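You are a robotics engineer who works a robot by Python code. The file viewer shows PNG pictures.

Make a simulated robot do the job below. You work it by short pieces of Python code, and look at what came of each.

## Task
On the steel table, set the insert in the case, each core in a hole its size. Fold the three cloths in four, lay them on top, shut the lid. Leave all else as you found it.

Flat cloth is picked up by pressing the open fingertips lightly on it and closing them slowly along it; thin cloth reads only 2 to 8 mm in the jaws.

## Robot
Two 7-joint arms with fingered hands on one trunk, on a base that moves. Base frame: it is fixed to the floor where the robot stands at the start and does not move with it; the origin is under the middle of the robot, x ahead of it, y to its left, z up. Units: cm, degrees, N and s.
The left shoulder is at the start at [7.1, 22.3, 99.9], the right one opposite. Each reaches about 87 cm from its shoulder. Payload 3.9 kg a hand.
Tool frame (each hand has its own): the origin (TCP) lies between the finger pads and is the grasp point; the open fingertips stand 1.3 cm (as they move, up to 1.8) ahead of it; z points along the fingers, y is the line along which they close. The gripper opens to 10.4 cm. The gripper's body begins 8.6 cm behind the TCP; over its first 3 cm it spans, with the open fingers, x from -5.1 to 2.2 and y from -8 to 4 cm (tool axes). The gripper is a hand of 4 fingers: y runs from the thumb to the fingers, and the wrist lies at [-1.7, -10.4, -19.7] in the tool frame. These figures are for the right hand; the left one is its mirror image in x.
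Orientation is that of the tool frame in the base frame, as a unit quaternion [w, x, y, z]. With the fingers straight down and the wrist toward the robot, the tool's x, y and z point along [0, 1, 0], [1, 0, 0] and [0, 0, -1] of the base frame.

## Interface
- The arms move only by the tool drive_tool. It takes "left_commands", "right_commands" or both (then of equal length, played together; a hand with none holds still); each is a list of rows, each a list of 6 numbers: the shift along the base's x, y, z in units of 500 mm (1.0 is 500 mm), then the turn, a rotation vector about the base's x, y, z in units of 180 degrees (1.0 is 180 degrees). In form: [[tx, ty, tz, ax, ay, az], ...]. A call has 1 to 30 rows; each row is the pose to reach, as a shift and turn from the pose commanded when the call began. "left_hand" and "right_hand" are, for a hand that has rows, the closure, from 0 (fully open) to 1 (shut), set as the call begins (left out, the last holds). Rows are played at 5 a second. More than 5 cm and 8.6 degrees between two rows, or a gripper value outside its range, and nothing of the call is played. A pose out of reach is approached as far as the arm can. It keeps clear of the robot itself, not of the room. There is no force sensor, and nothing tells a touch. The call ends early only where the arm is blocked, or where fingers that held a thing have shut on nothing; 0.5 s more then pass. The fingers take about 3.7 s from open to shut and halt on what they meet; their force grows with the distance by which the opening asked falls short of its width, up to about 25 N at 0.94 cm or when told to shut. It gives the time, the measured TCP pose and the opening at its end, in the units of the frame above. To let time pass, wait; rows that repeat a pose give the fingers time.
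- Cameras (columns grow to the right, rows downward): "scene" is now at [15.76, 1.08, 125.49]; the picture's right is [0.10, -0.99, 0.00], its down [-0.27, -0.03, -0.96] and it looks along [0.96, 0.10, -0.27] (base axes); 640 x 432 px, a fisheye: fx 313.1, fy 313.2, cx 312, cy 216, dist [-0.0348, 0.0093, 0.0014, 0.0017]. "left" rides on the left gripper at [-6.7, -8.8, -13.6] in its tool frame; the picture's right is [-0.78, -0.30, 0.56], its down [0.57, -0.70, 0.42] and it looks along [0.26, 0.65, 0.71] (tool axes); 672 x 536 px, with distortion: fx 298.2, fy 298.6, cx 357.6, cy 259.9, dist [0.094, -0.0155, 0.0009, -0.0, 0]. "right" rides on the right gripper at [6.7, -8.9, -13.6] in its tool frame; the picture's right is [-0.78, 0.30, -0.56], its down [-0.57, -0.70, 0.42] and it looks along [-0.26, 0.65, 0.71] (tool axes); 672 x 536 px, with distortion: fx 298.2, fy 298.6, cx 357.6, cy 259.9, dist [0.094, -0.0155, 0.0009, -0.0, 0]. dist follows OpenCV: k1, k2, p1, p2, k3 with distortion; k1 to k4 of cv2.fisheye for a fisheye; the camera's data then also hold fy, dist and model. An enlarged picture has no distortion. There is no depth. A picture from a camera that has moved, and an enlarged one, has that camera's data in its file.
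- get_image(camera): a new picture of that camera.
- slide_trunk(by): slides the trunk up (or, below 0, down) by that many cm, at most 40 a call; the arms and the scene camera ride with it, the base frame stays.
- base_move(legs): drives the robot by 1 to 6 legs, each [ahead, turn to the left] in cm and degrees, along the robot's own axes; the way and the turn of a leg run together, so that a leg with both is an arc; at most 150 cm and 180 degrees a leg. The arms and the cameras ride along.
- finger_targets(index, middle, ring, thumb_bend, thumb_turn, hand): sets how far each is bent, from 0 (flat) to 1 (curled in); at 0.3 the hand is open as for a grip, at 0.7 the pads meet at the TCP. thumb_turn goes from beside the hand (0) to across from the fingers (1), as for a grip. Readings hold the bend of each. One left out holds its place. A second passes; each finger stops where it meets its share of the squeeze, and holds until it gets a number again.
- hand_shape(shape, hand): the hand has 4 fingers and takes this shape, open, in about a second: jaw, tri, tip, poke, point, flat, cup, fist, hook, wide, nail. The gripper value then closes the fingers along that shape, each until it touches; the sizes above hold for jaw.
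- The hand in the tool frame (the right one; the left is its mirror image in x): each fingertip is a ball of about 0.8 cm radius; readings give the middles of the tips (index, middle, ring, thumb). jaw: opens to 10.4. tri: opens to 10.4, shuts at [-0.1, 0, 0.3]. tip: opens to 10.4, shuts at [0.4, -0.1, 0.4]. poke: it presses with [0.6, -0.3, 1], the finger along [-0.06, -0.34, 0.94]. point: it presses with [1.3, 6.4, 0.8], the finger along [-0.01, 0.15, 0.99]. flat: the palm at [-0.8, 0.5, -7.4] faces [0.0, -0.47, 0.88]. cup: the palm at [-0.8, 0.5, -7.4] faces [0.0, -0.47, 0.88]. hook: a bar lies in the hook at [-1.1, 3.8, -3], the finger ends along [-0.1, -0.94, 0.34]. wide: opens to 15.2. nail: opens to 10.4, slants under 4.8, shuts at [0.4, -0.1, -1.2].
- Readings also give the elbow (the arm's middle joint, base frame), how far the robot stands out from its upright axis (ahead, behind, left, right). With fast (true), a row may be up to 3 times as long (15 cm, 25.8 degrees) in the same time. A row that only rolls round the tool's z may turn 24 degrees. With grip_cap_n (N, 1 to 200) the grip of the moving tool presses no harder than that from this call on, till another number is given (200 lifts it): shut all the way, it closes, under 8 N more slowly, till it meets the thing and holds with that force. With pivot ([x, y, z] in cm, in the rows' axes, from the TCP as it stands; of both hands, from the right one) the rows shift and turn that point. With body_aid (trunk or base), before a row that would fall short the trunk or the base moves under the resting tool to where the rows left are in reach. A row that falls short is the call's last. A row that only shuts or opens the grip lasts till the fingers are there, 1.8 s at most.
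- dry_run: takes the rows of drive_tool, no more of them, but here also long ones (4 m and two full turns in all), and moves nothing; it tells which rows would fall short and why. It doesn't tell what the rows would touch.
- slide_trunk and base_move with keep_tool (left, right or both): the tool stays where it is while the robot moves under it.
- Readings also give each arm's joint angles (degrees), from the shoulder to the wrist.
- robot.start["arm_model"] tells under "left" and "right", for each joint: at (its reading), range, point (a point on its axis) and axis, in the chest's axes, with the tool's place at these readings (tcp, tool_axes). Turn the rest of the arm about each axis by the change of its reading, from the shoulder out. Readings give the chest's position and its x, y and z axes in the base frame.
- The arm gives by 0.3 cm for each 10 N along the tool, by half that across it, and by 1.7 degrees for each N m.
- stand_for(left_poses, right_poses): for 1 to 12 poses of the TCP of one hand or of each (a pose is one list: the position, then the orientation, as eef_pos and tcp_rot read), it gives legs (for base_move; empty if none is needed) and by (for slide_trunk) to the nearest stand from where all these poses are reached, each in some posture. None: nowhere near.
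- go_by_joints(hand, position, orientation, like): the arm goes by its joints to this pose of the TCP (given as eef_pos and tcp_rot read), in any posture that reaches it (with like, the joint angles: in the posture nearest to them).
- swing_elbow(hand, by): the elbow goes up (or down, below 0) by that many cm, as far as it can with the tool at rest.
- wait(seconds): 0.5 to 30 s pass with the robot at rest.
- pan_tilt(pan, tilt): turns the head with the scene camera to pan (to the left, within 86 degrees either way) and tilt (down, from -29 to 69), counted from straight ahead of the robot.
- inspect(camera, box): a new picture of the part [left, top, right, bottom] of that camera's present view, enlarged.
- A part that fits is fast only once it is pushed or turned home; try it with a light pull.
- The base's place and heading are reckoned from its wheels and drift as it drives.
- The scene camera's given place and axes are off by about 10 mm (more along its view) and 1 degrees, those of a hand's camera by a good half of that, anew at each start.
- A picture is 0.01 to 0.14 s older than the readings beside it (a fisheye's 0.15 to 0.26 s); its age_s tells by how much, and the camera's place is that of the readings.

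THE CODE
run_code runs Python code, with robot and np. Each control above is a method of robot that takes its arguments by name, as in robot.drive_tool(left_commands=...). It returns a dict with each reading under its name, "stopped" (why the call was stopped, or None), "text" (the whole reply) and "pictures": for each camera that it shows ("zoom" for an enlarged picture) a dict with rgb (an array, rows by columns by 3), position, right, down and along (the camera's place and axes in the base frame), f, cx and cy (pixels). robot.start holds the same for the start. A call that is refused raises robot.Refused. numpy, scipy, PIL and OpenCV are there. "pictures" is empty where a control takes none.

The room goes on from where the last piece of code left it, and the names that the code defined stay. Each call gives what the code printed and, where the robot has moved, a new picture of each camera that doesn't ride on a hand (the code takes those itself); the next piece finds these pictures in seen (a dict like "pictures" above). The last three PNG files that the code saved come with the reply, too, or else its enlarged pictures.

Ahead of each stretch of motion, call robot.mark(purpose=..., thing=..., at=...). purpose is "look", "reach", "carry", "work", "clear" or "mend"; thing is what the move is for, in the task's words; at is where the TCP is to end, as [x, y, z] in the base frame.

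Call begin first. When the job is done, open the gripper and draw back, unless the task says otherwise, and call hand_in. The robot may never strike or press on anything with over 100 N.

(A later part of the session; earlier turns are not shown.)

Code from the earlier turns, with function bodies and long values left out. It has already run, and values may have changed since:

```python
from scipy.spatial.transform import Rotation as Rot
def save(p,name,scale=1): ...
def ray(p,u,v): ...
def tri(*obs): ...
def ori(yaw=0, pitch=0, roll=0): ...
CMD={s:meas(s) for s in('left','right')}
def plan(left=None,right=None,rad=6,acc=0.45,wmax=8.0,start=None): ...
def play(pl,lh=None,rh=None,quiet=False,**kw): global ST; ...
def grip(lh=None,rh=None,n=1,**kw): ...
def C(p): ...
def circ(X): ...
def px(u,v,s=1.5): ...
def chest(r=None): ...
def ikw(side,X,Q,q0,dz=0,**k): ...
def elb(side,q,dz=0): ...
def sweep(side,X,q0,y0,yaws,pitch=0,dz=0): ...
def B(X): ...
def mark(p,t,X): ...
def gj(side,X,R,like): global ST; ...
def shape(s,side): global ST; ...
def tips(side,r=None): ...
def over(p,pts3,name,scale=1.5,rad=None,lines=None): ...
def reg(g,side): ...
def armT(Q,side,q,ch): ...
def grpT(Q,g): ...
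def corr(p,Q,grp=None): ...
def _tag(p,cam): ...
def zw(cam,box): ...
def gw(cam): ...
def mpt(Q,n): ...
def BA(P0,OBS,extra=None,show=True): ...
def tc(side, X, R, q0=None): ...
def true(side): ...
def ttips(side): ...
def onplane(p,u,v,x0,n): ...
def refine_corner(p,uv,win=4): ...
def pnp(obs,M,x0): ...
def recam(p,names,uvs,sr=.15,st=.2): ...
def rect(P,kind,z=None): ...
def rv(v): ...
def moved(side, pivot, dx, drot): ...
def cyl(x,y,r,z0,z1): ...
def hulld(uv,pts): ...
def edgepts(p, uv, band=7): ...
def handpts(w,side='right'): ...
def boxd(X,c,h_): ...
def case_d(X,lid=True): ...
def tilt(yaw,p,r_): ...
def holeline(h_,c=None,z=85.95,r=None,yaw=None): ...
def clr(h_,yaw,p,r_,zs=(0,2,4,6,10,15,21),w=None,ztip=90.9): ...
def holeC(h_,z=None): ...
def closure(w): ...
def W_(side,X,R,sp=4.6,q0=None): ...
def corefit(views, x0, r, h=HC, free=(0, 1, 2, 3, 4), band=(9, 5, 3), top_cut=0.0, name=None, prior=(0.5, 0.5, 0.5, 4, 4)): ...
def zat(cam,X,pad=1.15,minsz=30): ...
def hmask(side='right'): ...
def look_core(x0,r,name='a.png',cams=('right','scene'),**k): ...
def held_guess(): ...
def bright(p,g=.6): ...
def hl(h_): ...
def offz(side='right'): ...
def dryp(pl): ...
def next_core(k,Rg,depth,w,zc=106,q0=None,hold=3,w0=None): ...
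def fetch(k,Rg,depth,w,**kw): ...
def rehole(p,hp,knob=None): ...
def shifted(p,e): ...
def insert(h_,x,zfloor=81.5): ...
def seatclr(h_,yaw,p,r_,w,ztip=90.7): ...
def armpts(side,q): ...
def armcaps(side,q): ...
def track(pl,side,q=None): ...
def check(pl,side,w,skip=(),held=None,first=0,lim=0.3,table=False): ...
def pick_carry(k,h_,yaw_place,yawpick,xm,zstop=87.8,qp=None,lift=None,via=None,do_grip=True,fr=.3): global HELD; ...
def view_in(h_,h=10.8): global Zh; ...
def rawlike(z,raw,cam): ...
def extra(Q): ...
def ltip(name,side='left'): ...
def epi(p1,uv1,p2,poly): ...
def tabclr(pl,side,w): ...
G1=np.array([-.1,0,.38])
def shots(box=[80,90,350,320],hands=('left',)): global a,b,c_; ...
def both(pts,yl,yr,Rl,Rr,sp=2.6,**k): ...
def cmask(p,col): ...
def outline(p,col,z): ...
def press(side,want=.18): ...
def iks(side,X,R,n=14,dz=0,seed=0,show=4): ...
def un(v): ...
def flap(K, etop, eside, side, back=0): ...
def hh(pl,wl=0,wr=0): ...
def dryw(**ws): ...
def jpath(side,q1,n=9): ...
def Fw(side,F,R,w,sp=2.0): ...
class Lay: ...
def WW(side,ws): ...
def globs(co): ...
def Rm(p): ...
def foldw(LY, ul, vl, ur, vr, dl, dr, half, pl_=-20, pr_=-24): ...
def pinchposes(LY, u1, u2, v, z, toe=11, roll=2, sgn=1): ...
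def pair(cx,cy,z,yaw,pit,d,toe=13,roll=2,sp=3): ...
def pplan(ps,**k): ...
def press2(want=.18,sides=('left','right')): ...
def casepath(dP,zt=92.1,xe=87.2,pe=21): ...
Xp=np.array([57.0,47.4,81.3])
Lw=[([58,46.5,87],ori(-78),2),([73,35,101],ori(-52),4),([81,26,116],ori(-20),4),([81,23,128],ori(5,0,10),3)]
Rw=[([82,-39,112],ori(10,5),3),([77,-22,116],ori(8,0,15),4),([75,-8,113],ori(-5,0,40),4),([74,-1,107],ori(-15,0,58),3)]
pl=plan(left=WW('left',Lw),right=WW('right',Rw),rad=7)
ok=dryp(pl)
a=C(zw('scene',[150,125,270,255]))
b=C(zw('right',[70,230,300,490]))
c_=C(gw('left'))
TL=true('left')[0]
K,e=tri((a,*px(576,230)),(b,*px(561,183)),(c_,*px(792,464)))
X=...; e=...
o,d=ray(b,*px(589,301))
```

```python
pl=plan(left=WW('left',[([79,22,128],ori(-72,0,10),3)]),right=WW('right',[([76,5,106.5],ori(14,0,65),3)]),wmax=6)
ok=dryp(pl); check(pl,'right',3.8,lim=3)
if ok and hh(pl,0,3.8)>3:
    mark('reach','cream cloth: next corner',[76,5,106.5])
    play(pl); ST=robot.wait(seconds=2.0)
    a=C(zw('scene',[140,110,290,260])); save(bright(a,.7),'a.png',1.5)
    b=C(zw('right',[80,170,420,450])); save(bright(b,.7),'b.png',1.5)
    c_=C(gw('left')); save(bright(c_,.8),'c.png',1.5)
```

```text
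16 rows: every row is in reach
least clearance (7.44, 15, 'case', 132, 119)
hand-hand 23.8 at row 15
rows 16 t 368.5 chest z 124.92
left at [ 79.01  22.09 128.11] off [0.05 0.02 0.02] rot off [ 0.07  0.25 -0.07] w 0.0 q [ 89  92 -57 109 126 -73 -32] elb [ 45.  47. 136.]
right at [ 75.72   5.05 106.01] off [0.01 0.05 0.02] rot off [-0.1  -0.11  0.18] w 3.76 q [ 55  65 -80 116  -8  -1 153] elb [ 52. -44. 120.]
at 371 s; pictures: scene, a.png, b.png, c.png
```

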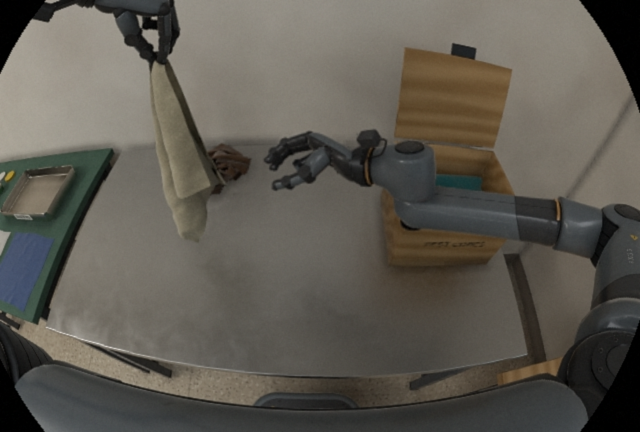

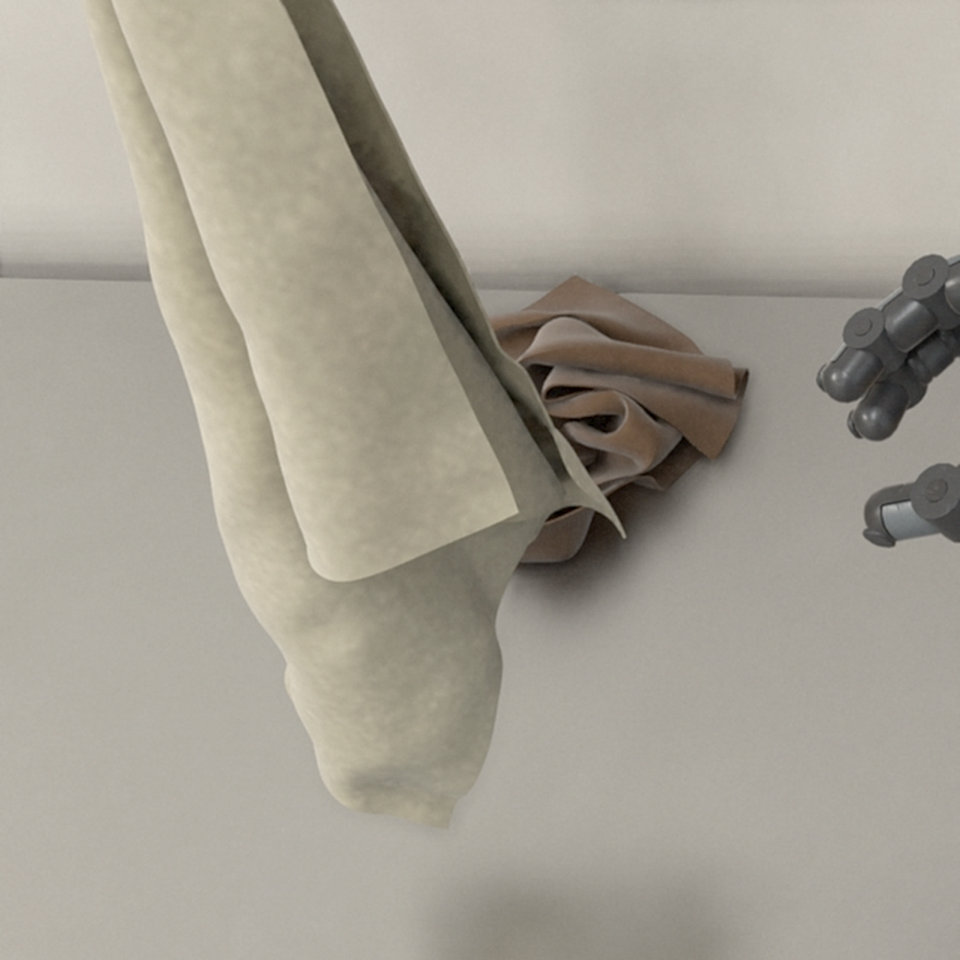

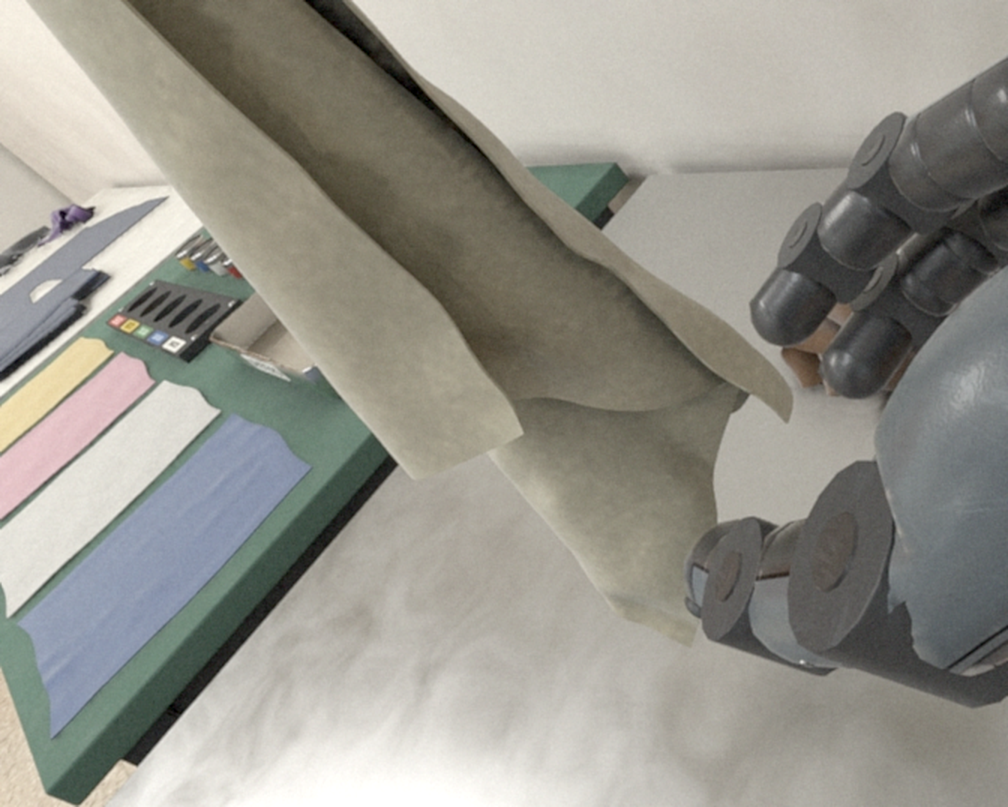

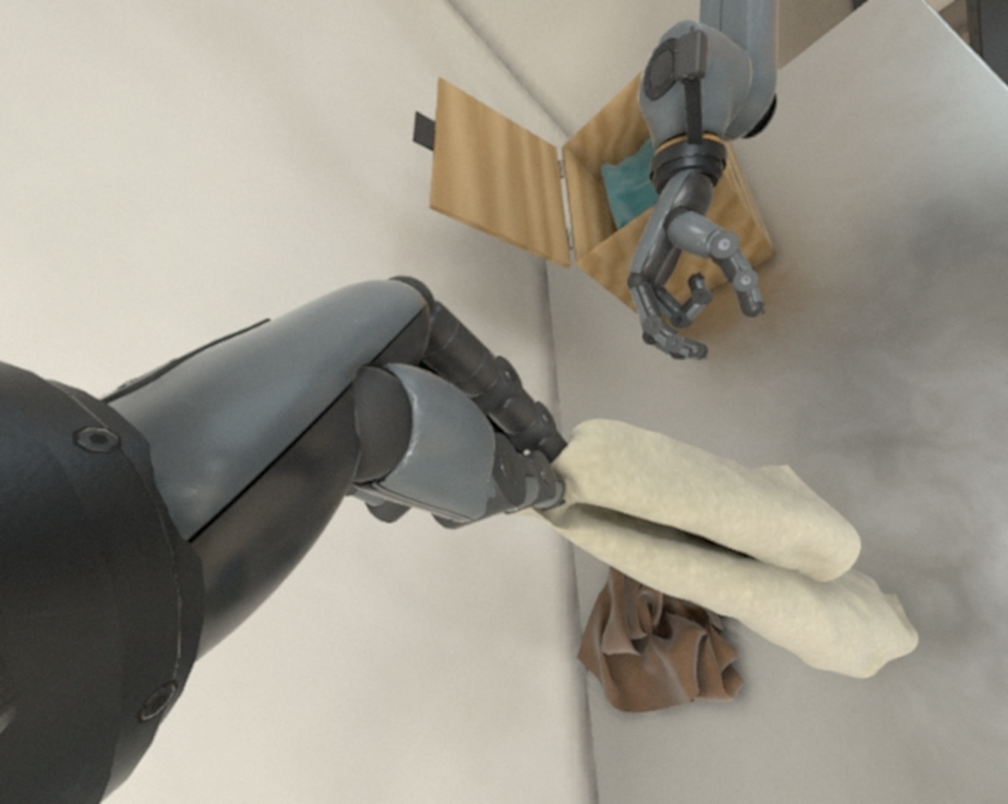

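```python
TL=true('left')[0]
K,e=tri((a,*px(518,513)),(b,*px(522,434)),(c_,*px(788,464))); print('B',K.round(1),e,np.linalg.norm(K-TL).round(1))
X,e=tri((a,*px(624,540)),(b,*px(788,422))); print('D',X.round(1),e,np.linalg.norm(X-TL).round(1))
ET=[];ES=[]
for uv in [(510,403),(480,363),(440,305),(385,250),(300,167)]:
    X,e=epi(b,uv,a,[(518,513),(505,470),(470,400),(430,315),(395,235),(355,160),(310,60)]); print('top',X.round(1),round(e,2),np.linalg.norm(X-K).round(1)); ET.append(X)
for uv in [(495,448),(470,459),(445,469),(415,479)]:
    X,e=epi(b,uv,a,[(518,513),(480,530),(440,546),(390,570),(350,581),(320,577)]); print('side',X.round(1),round(e,2),np.linalg.norm(X-K).round(1)); ES.append(X)
for uv in [(540,399),(600,408),(660,408),(715,385)]:
    o,d=ray(b,*px(*uv)); print('mid',[ (o+d*t).round(1).tolist() for t in (31,34)],[np.linalg.norm(o+d*t-TL).round(1) for t in (31,34)])
```

```text
B [ 75.4  17.3 103.8] [0.07, 0.02, 0.08] 25.0
D [82.4 16.8 95. ] [0.09, 0.09] 33.6
top [ 75.8  17.3 104.7] 0.0 1.0
top [ 76.1  17.6 106.2] 0.02 2.5
top [ 76.6  18.  108. ] 0.02 4.5
top [ 76.7  18.2 110.2] 0.02 6.6
top [ 76.7  18.3 113.1] 0.02 9.5
side [ 74.9  18.8 103.3] 0.0 1.7
side [ 74.4  20.  103. ] 0.0 3.0
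side [ 73.8  20.5 103.3] 0.0 3.6
side [ 73.   20.5 103.8] 0.0 4.0
mid [[77.2, 19.8, 102.6], [77.9, 22.3, 101.1]] [np.float64(25.6), np.float64(26.9)]
mid [[78.1, 18.6, 101.2], [78.9, 21.0, 99.6]] [np.float64(27.0), np.float64(28.4)]
mid [[79.2, 17.4, 100.1], [80.1, 19.7, 98.3]] [np.float64(28.3), np.float64(29.8)]
mid [[80.8, 16.3, 99.5], [81.9, 18.5, 97.8]] [np.float64(29.1), np.float64(30.6)]
at 371 s; pictures: none, as the robot has not moved
```

```python
pin,Rr=flap(K,ET[2]-K,ES[1]-K,'right',back=5); print(pin,Rr.round(2))
Rr=Rot.from_euler('z',-8,degrees=True).as_matrix()@Rr
X=pin-Rr@G1-.7*Rr[:,1]
pl=plan(right=WW('right',[(X-5*Rr[:,2],Rr,2.5),(X,Rr,1.3)]),rad=2)
ok=dryp(pl); check(pl,'right',3.8,lim=3)
if ok and hh(pl,0,3.8)>3:
    mark('reach','cream cloth: next corner',X)
    play(pl,rh=closure(3.2))
    a=C(zw('scene',[140,120,270,250])); save(bright(a,.7),'a.png',1.5)
    b=C(zw('right',[200,190,460,440])); save(bright(b,.7),'b.png',1.5)
```

```text
[ 75.38  19.39 105.42] [[ 0.24  0.92 -0.3 ]
 [ 0.24  0.25  0.94]
 [ 0.94 -0.3  -0.16]]
10 rows: every row is in reach
least clearance (6.95, 0, 'case', 128, 119)
hand-hand 17.2 at row 9
rows 10 t 373.1 chest z 124.8
right at [ 74.34  19.12 105.46] off [-0.05  0.03 -0.01] rot off [-0.23 -0.11 -0.04] w 3.38 q [ 46  36 -71 111  10 -24 145] elb [ 55. -34. 109.]
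at 373 s; pictures: scene, a.png, b.png
```

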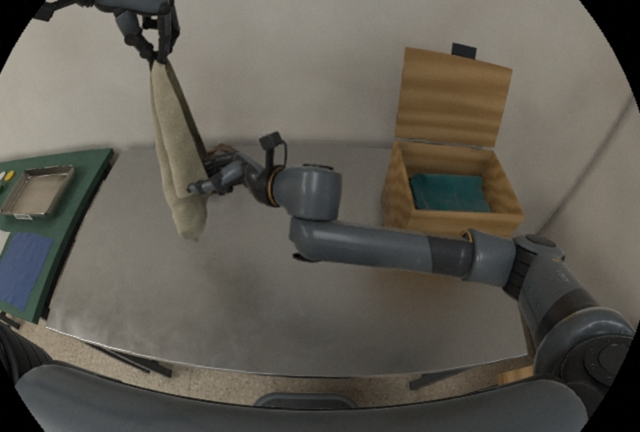

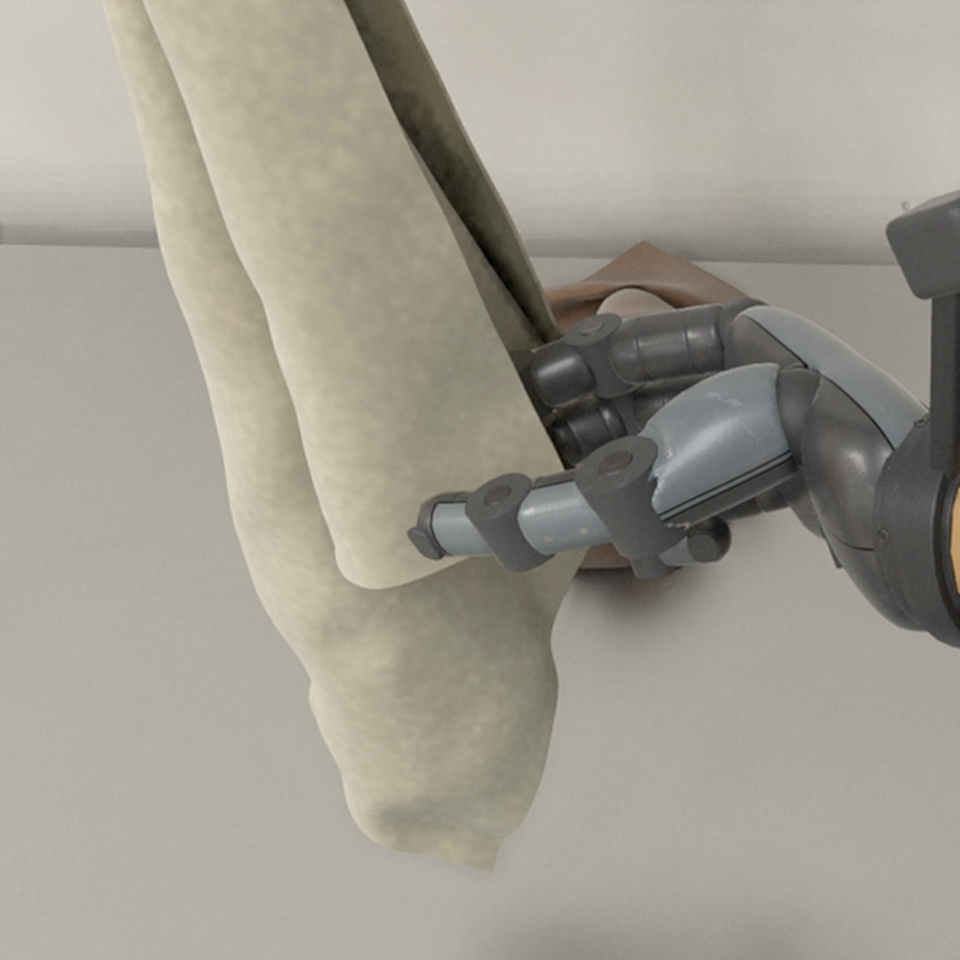

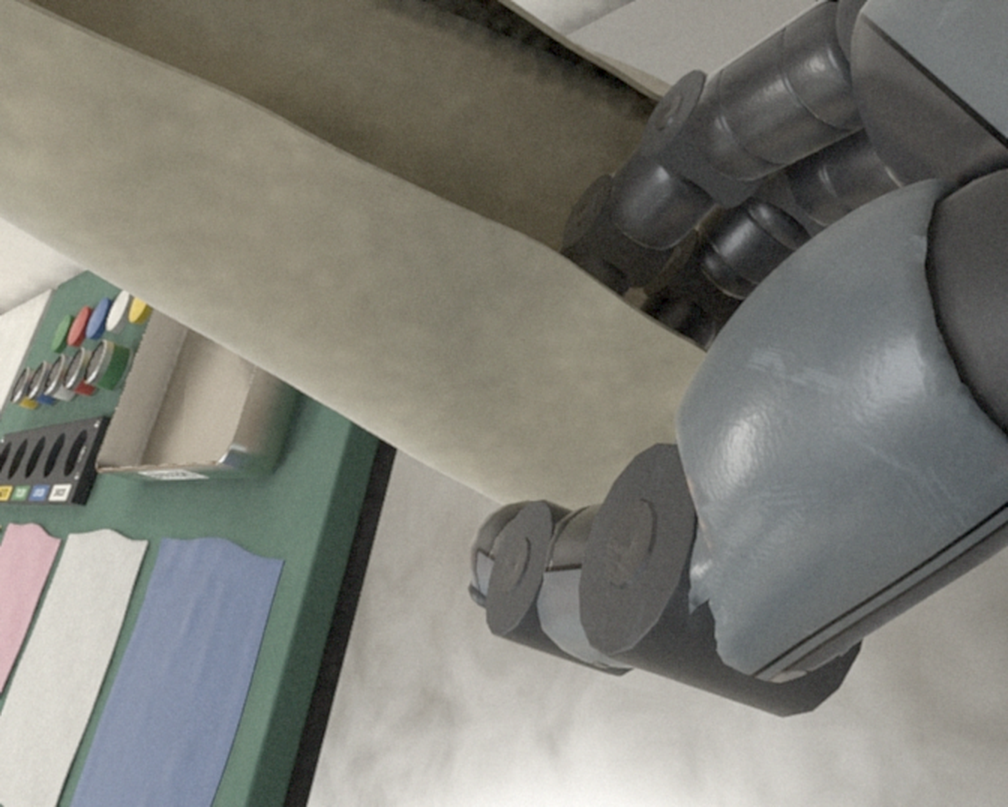

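```python
x0,Rx=CMD['right']; play({'right':[(x0+.4*Rx[:,1]*min(1,(i+1)/3),Rx) for i in range(3)]},rh=1); grip(rh=1,n=2)
b=C(zw('right',[200,190,460,440])); save(bright(b,.7),'b0.png',1.5)
LY=Lay([75,11],-50,22.6,-55,-32)
Lw,Rw=LY.wps([(11.5,120.5,0,3.5)])
Lw=[([84,17,125],ori(-65,0,5),3.5)]+Lw; Rw=[([73,7,110],ori(-10,0,42),3.5)]+Rw
pl=plan(left=WW('left',Lw),right=WW('right',Rw),rad=8); print([round(float(np.linalg.norm(l[0]-r[0])),1) for l,r in zip(pl['left'],pl['right'])])
ok=dryp(pl); check(pl,'right',0,lim=3)
if ok and hh(pl)>3:
    mark('work','cream cloth: spread it',Lw[-1][0])
    play(pl); ST=robot.wait(seconds=1.0)
    a=C(zw('scene',[170,50,400,290])); save(bright(a,.7),'a.png',1.5)
    b=C(gw('right')); save(bright(b,.8),'b.png',1.5)
    c_=C(gw('left')); save(bright(c_,.8),'c.png',1.5)
```

```text
rows 3 t 374.1 chest z 124.8
right at [ 74.71  19.13 105.34] off [-0.06 -0.   -0.01] rot off [-0.23 -0.11 -0.04] w 1.54 q [ 46  35 -71 111  11 -23 145] elb [ 55. -34. 109.]
rows 2 t 375.0 chest z 124.8
right at [ 74.7   19.14 105.35] off [-0.06  0.    0.  ] rot off [-0.23 -0.11 -0.04] w 0.0 q [ 46  35 -71 111  11 -24 145] elb [ 55. -34. 109.]
[23.1, 22.6, 22.0, 21.7, 21.4, 21.1, 20.8, 20.7, 20.6, 20.8, 21.3, 22.1, 22.8, 23.0]
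14 rows: every row is in reach
least clearance (12.48, 0, 'case', 123, 119)
hand-hand 8.8 at row 13
rows 14 t 378.5 chest z 124.9
left at [ 91.17   9.47 120.61] off [ 0.12 -0.05  0.03] rot off [ 0.1  -0.11 -0.04] w 0.0 q [ 93  61 -70  88 108 -63  -7] elb [ 58.  38. 134.]
right at [ 73.5   -5.46 119.94] off [-0.04 -0.02 -0.03] rot off [-0.04  0.31  0.07] w 0.0 q [ 105   58  -75  129   84 -106  121] elb [ 57. -36. 139.]
at 381 s; pictures: scene, a.png, b.png, c.png
```

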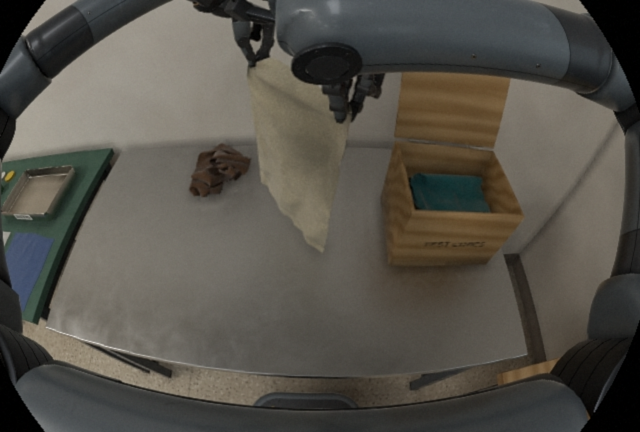

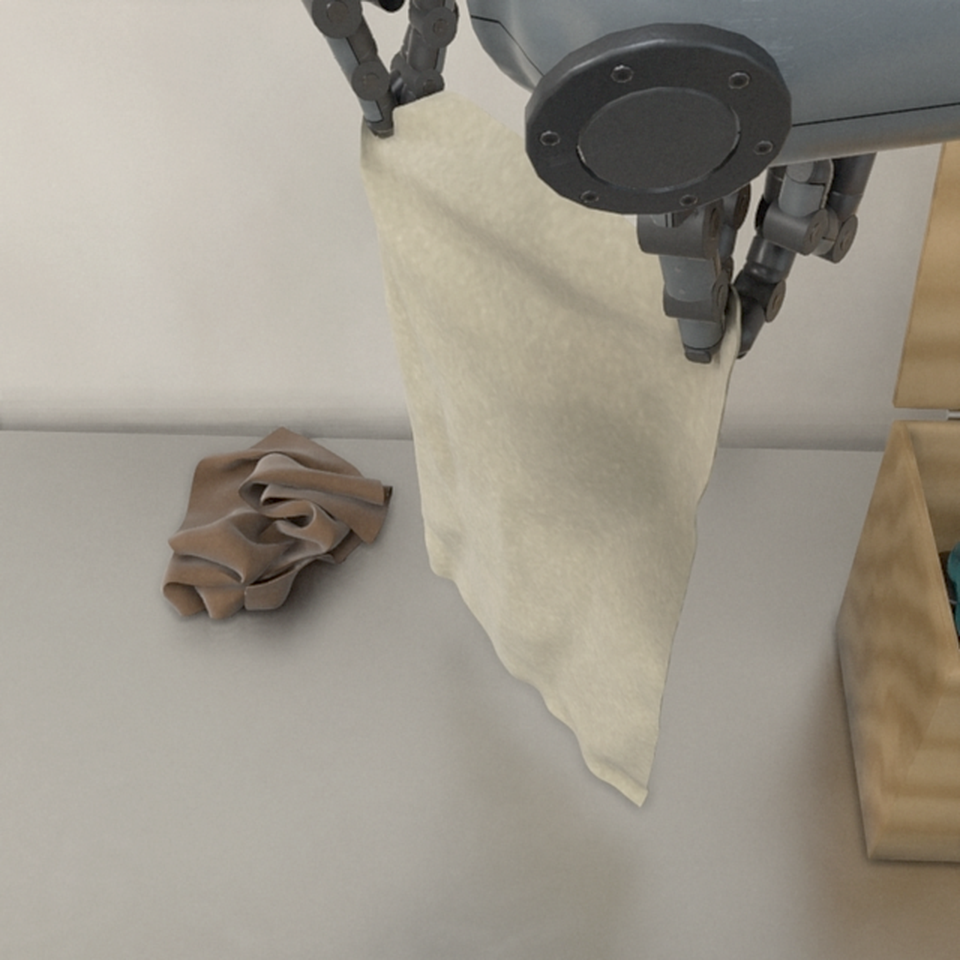

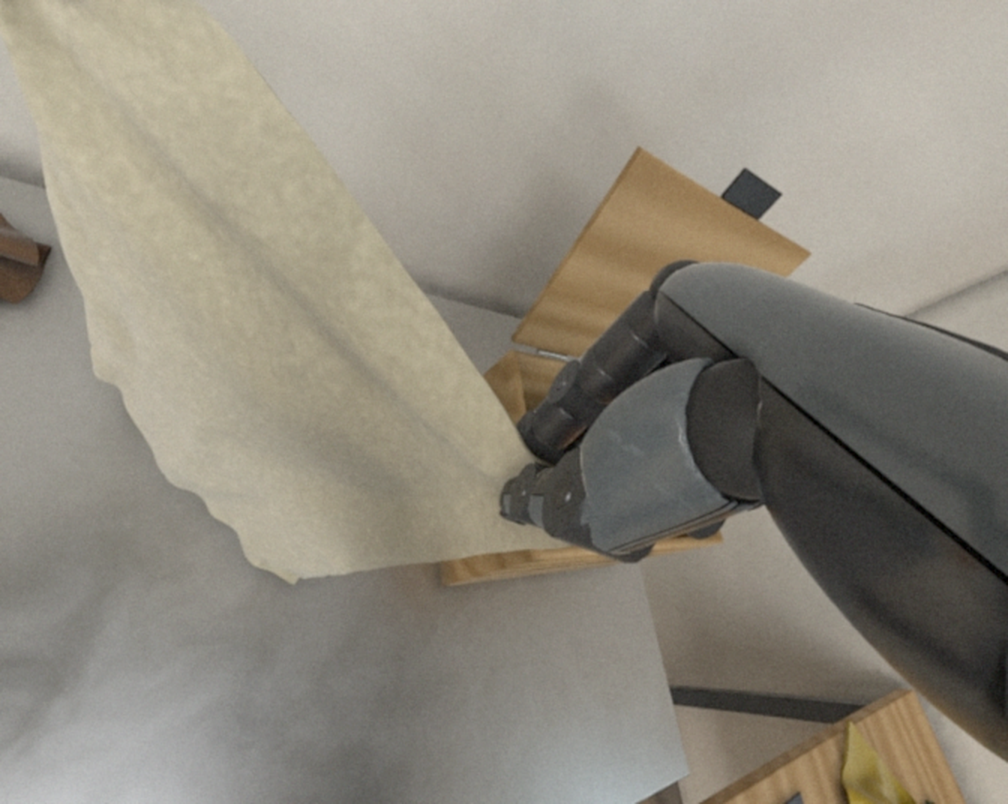

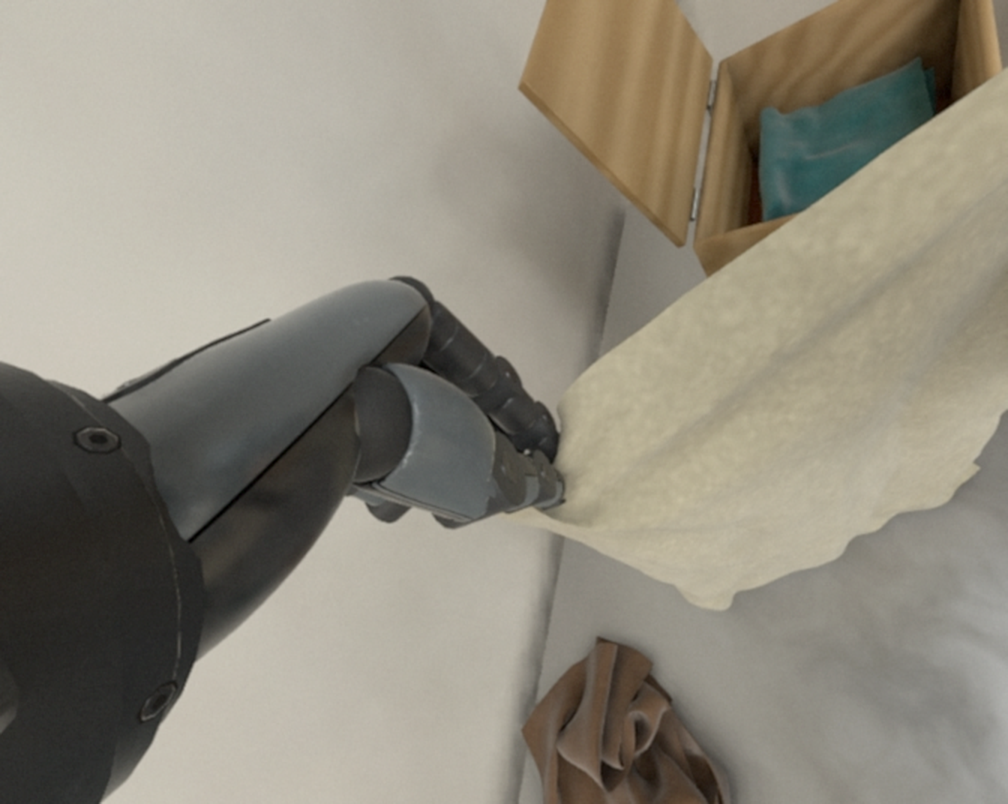

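```python
print(LY.uv(true('left')[0]),LY.uv(true('right')[0]))
X,e=tri((a,*px(641,806)),(b,*px(294,584)),(c_,*px(978,467))); print('BR',LY.uv(X).round(1),e)
for uv in [(97,378),(90,345),(125,400),(170,483),(215,518),(250,562)]:
    X,e=epi(b,uv,a,[(425,520),(432,570),(452,582),(470,615),(505,668),(540,692),(550,712),(575,735),(590,770),(641,806)]); print('bot',LY.uv(X).round(1),round(e,2))
for uv in [(560,400),(580,378),(650,322),(710,275),(850,178),(1000,73)]:
    o,d=ray(c_,*px(*uv)); f3=np.r_[LY.f,0]; print('topL',[LY.uv(o+d*((u+LY.S@LY.f)-o@f3)/(d@f3)).round(1) for u in (11.5,12.5)])
for uv in [(200,8),(240,50),(330,165),(430,300),(520,432)]:
    X,e=epi(b,uv,a,[(395,107),(445,92),(470,100),(527,138),(640,212),(700,262)]); print('top',LY.uv(X).round(1),round(e,2))
for uv in [(565,546),(480,555),(380,568)]:
    X,e=epi(b,uv,a,[(740,320),(728,385),(700,500),(670,660),(646,790)]); print('sideR',LY.uv(X).round(1),round(e,2))
for uv in [(510,515),(560,535),(620,562),(675,587)]:
    X,e=epi(c_,uv,a,[(363,125),(362,165),(390,300),(415,450),(432,570)]); print('sideL',LY.uv(X).round(1),round(e,2))
a2=zat('scene',[true('left')[0]+[0,0,4],true('left')[0]-[0,0,8]],1.2); save(bright(a2,.8),'a.png',1.5)
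b2=C(zw('right',[0,0,200,200])); save(bright(b2,.8),'b.png',1.5)
c2=C(zw('left',[300,240,460,400])); save(bright(c2,.8),'c.png',1.5)
```

```text
[[ 11.55  11.39 120.5 ]] [[ 11.55 -11.35 120.41]]
BR [[11.1 -9.7 82.7]] [0.22, 0.09, 0.31]
bot [[ 9.   9.9 94.5]] 0.0
bot [[10.7 13.4 92. ]] 0.24
bot [[10.4 10.1 88.7]] 0.02
bot [[ 8.6  2.6 89.6]] 0.0
bot [[ 9.2 -1.4 88.8]] 0.0
bot [[ 9.  -5.8 88.3]] 0.0
topL [array([[ 11.5,   8.4, 123. ]]), array([[ 12.5,   8.7, 121.8]])]
topL [array([[ 11.5,   7.3, 123.2]]), array([[ 12.5,   7.5, 122.1]])]
topL [array([[ 11.5,   4.3, 123.1]]), array([[ 12.5,   4.2, 122. ]])]
topL [array([[ 11.5,   2. , 123. ]]), array([[ 12.5,   1.7, 121.8]])]
topL [array([[ 11.5,  -2.6, 122.3]]), array([[ 12.5,  -3.4, 121.1]])]
topL [array([[ 11.5,  -6.9, 121.8]]), array([[ 12.5,  -8.1, 120.5]])]
top [[ 12.8   7.6 121.7]] 0.0
top [[ 12.3   5.3 122.4]] 0.02
top [[ 11.8   0.9 122.7]] 0.0
top [[ 10.3  -4.7 123.8]] 0.0
top [[  8.5  -9.1 125.1]] 0.0
sideR [[ 10.4 -13.7 120.7]] 0.0
sideR [[ 10.5 -13.  115.2]] 0.02
sideR [[ 10.9 -11.8 103.5]] 0.02
sideL [[ 11.8  14.5 118.3]] 0.44
sideL [[ 10.6  13.2 116.8]] 0.02
sideL [[ 11.4  14.2 107.8]] 0.02
sideL [[11.7 14.9 96.3]] 0.0
at 382 s; pictures: a.png, b.png, c.png
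```

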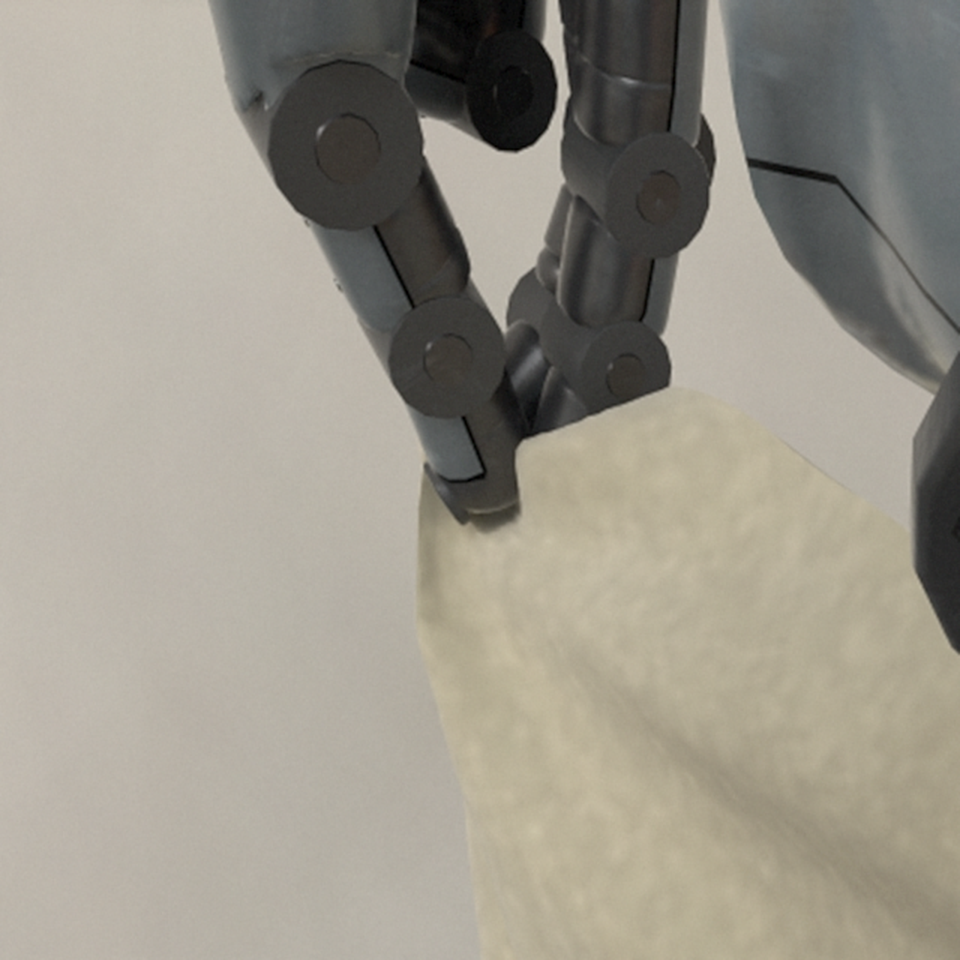

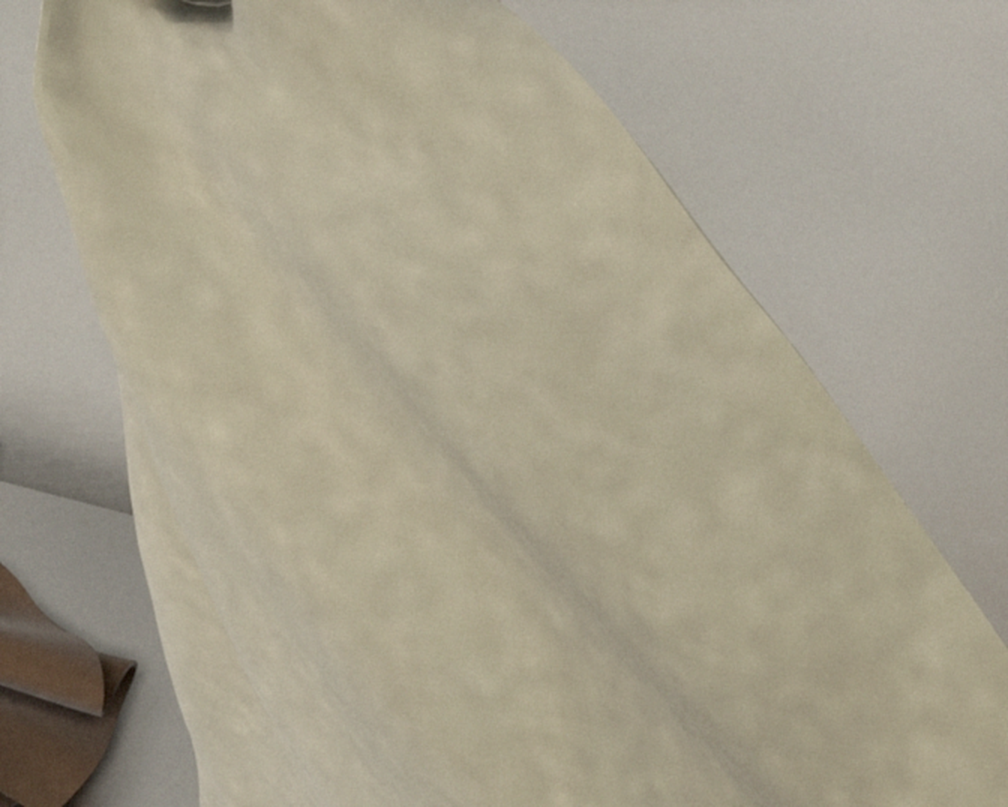

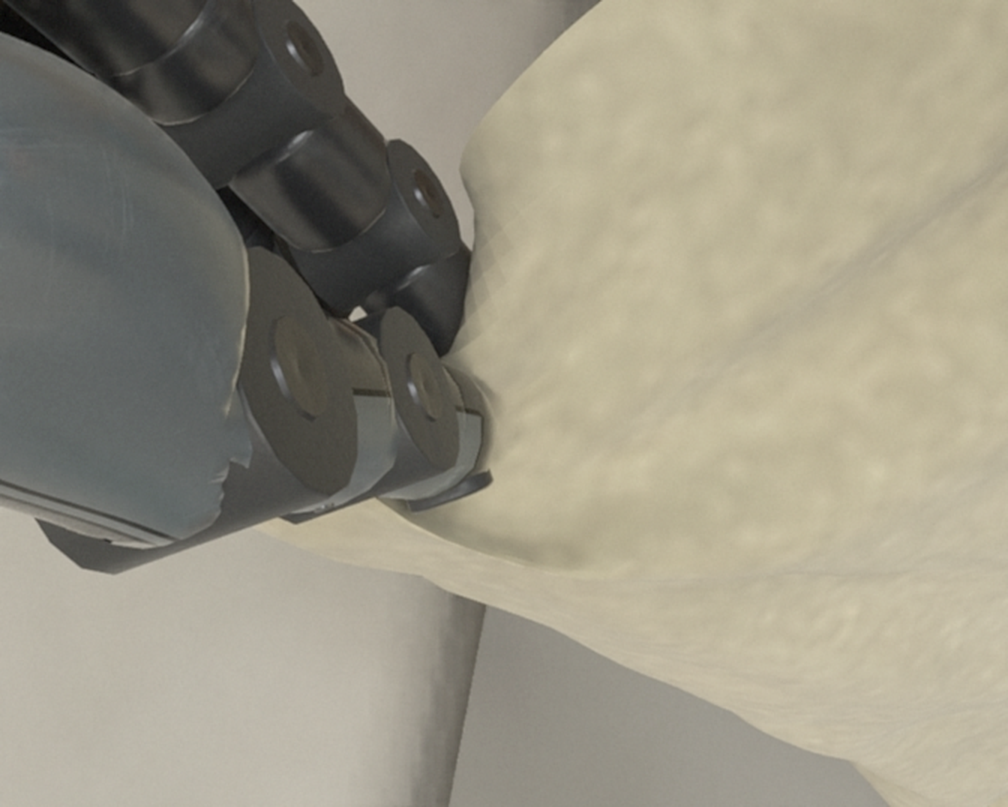

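```python
LY.d=22.6
Lw,Rw=LY.wps([(11.5,120.2,0,1.0)],dl=(0,0,-2.6))
pl=plan(left=WW('left',Lw),right=WW('right',Rw))
mark('work','cream cloth: lay the lower half',Lw[-1][0])
play(pl); ST=robot.wait(seconds=1.0)
a=C(zw('scene',[170,50,400,290])); save(bright(a,.7),'a.png',1.5)
b=C(gw('right')); save(bright(b,.8),'b.png',1.5)
c_=C(gw('left')); save(bright(c_,.8),'c.png',1.5)
```

```text
rows 4 t 382.8 chest z 124.85
left at [ 91.1    9.53 117.66] off [ 0.04  0.01 -0.02] rot off [ 0.21 -0.11 -0.05] w 0.0 q [ 90  62 -71  91 106 -60  -7] elb [ 57.  39. 133.]
right at [ 73.54  -5.42 119.71] off [0.01 0.02 0.04] rot off [0.09 0.22 0.07] w 0.0 q [ 108   59  -78  130   85 -103  122] elb [ 57. -36. 140.]
at 384 s; pictures: scene, a.png, b.png, c.png
```

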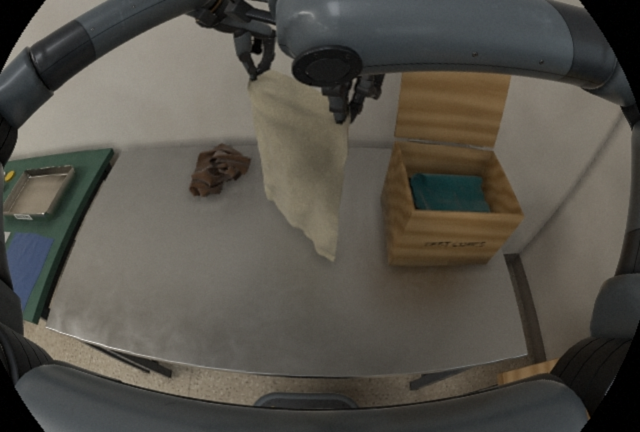

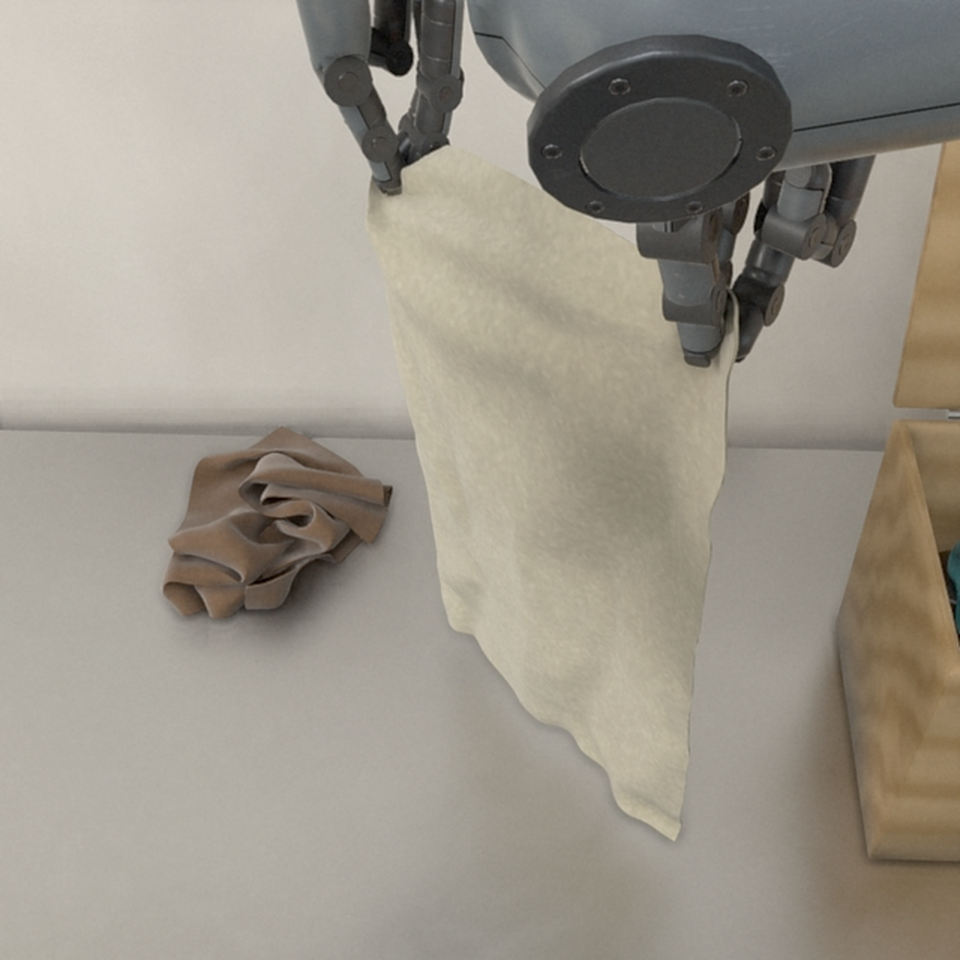

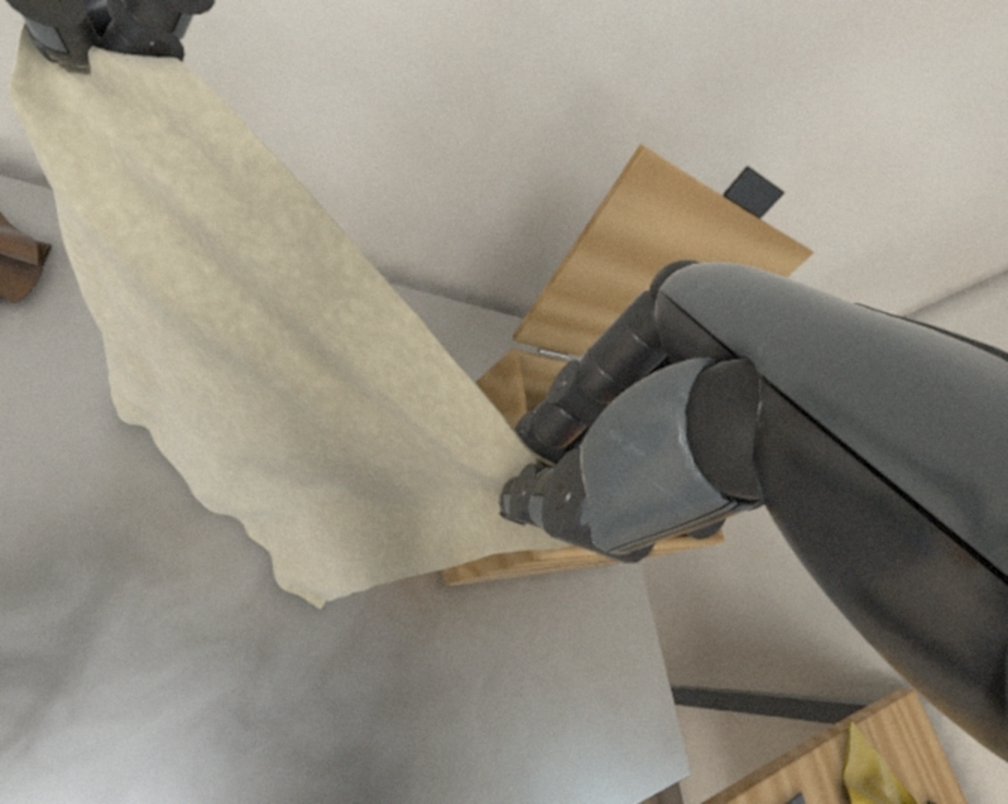

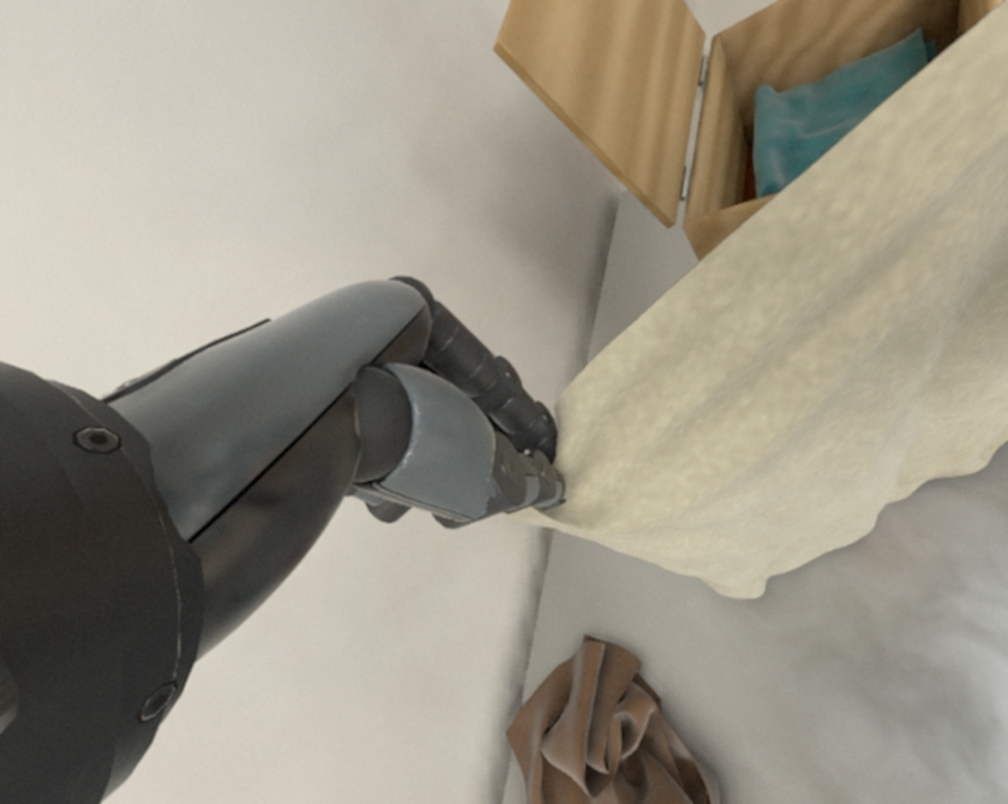

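```python
X,e=tri((a,*px(676,840)),(b,*px(321,609))); print('BR',LY.uv(X).round(1),e)
X,e=tri((a,*px(455,630)),(b,*px(125,421)),(c_,*px(730,598))); print('BL',LY.uv(X).round(1),e)
X,e=tri((a,*px(476,636)),(b,*px(148,428)),(c_,*px(768,578))); print('B2',LY.uv(X).round(1),e)
Lw,Rw=LY.wps([(10.3,118.4,0,1.8),(-1,107.3,0,2.4),(-13,96.3,0,2.4)],dl=(0,0,-2.6))
pl=plan(left=WW('left',Lw),right=WW('right',Rw),rad=4)
ok=dryp(pl); check(pl,'right',0,lim=3)
if ok and hh(pl)>3:
    play(pl)
    a=C(zw('scene',[150,140,380,340])); save(bright(a,.7),'a.png',1.5)
    b=C(gw('right')); save(bright(b,.8),'b.png',1.5)
    c_=C(gw('left')); save(bright(c_,.8),'c.png',1.5)
```

```text
BR [[ 11.4 -13.1  82.6]] [0.02, 0.02]
BL [[11.7 13.3 78.9]] [0.42, 1.16, 0.79]
B2 [[11.3  9.5 82.6]] [0.16, 0.11, 0.26]
16 rows: every row is in reach
least clearance (21.04, 4, 'case', 27, 119)
hand-hand 8.9 at row 0
rows 16 t 387.5 chest z 124.83
left at [75.4  28.31 93.81] off [ 0.03 -0.01  0.04] rot off [ 0.16 -0.09 -0.3 ] w 0.0 q [ 58  96 -79 121 107 -30 -30] elb [ 42.  50. 130.]
right at [57.81 13.24 96.06] off [-0.09  0.04  0.02] rot off [-0.06  0.18  0.1 ] w 0.0 q [103   5 -96 117  77 -99 165] elb [ 62. -12. 130.]
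at 388 s; pictures: scene, a.png, b.png, c.png
```

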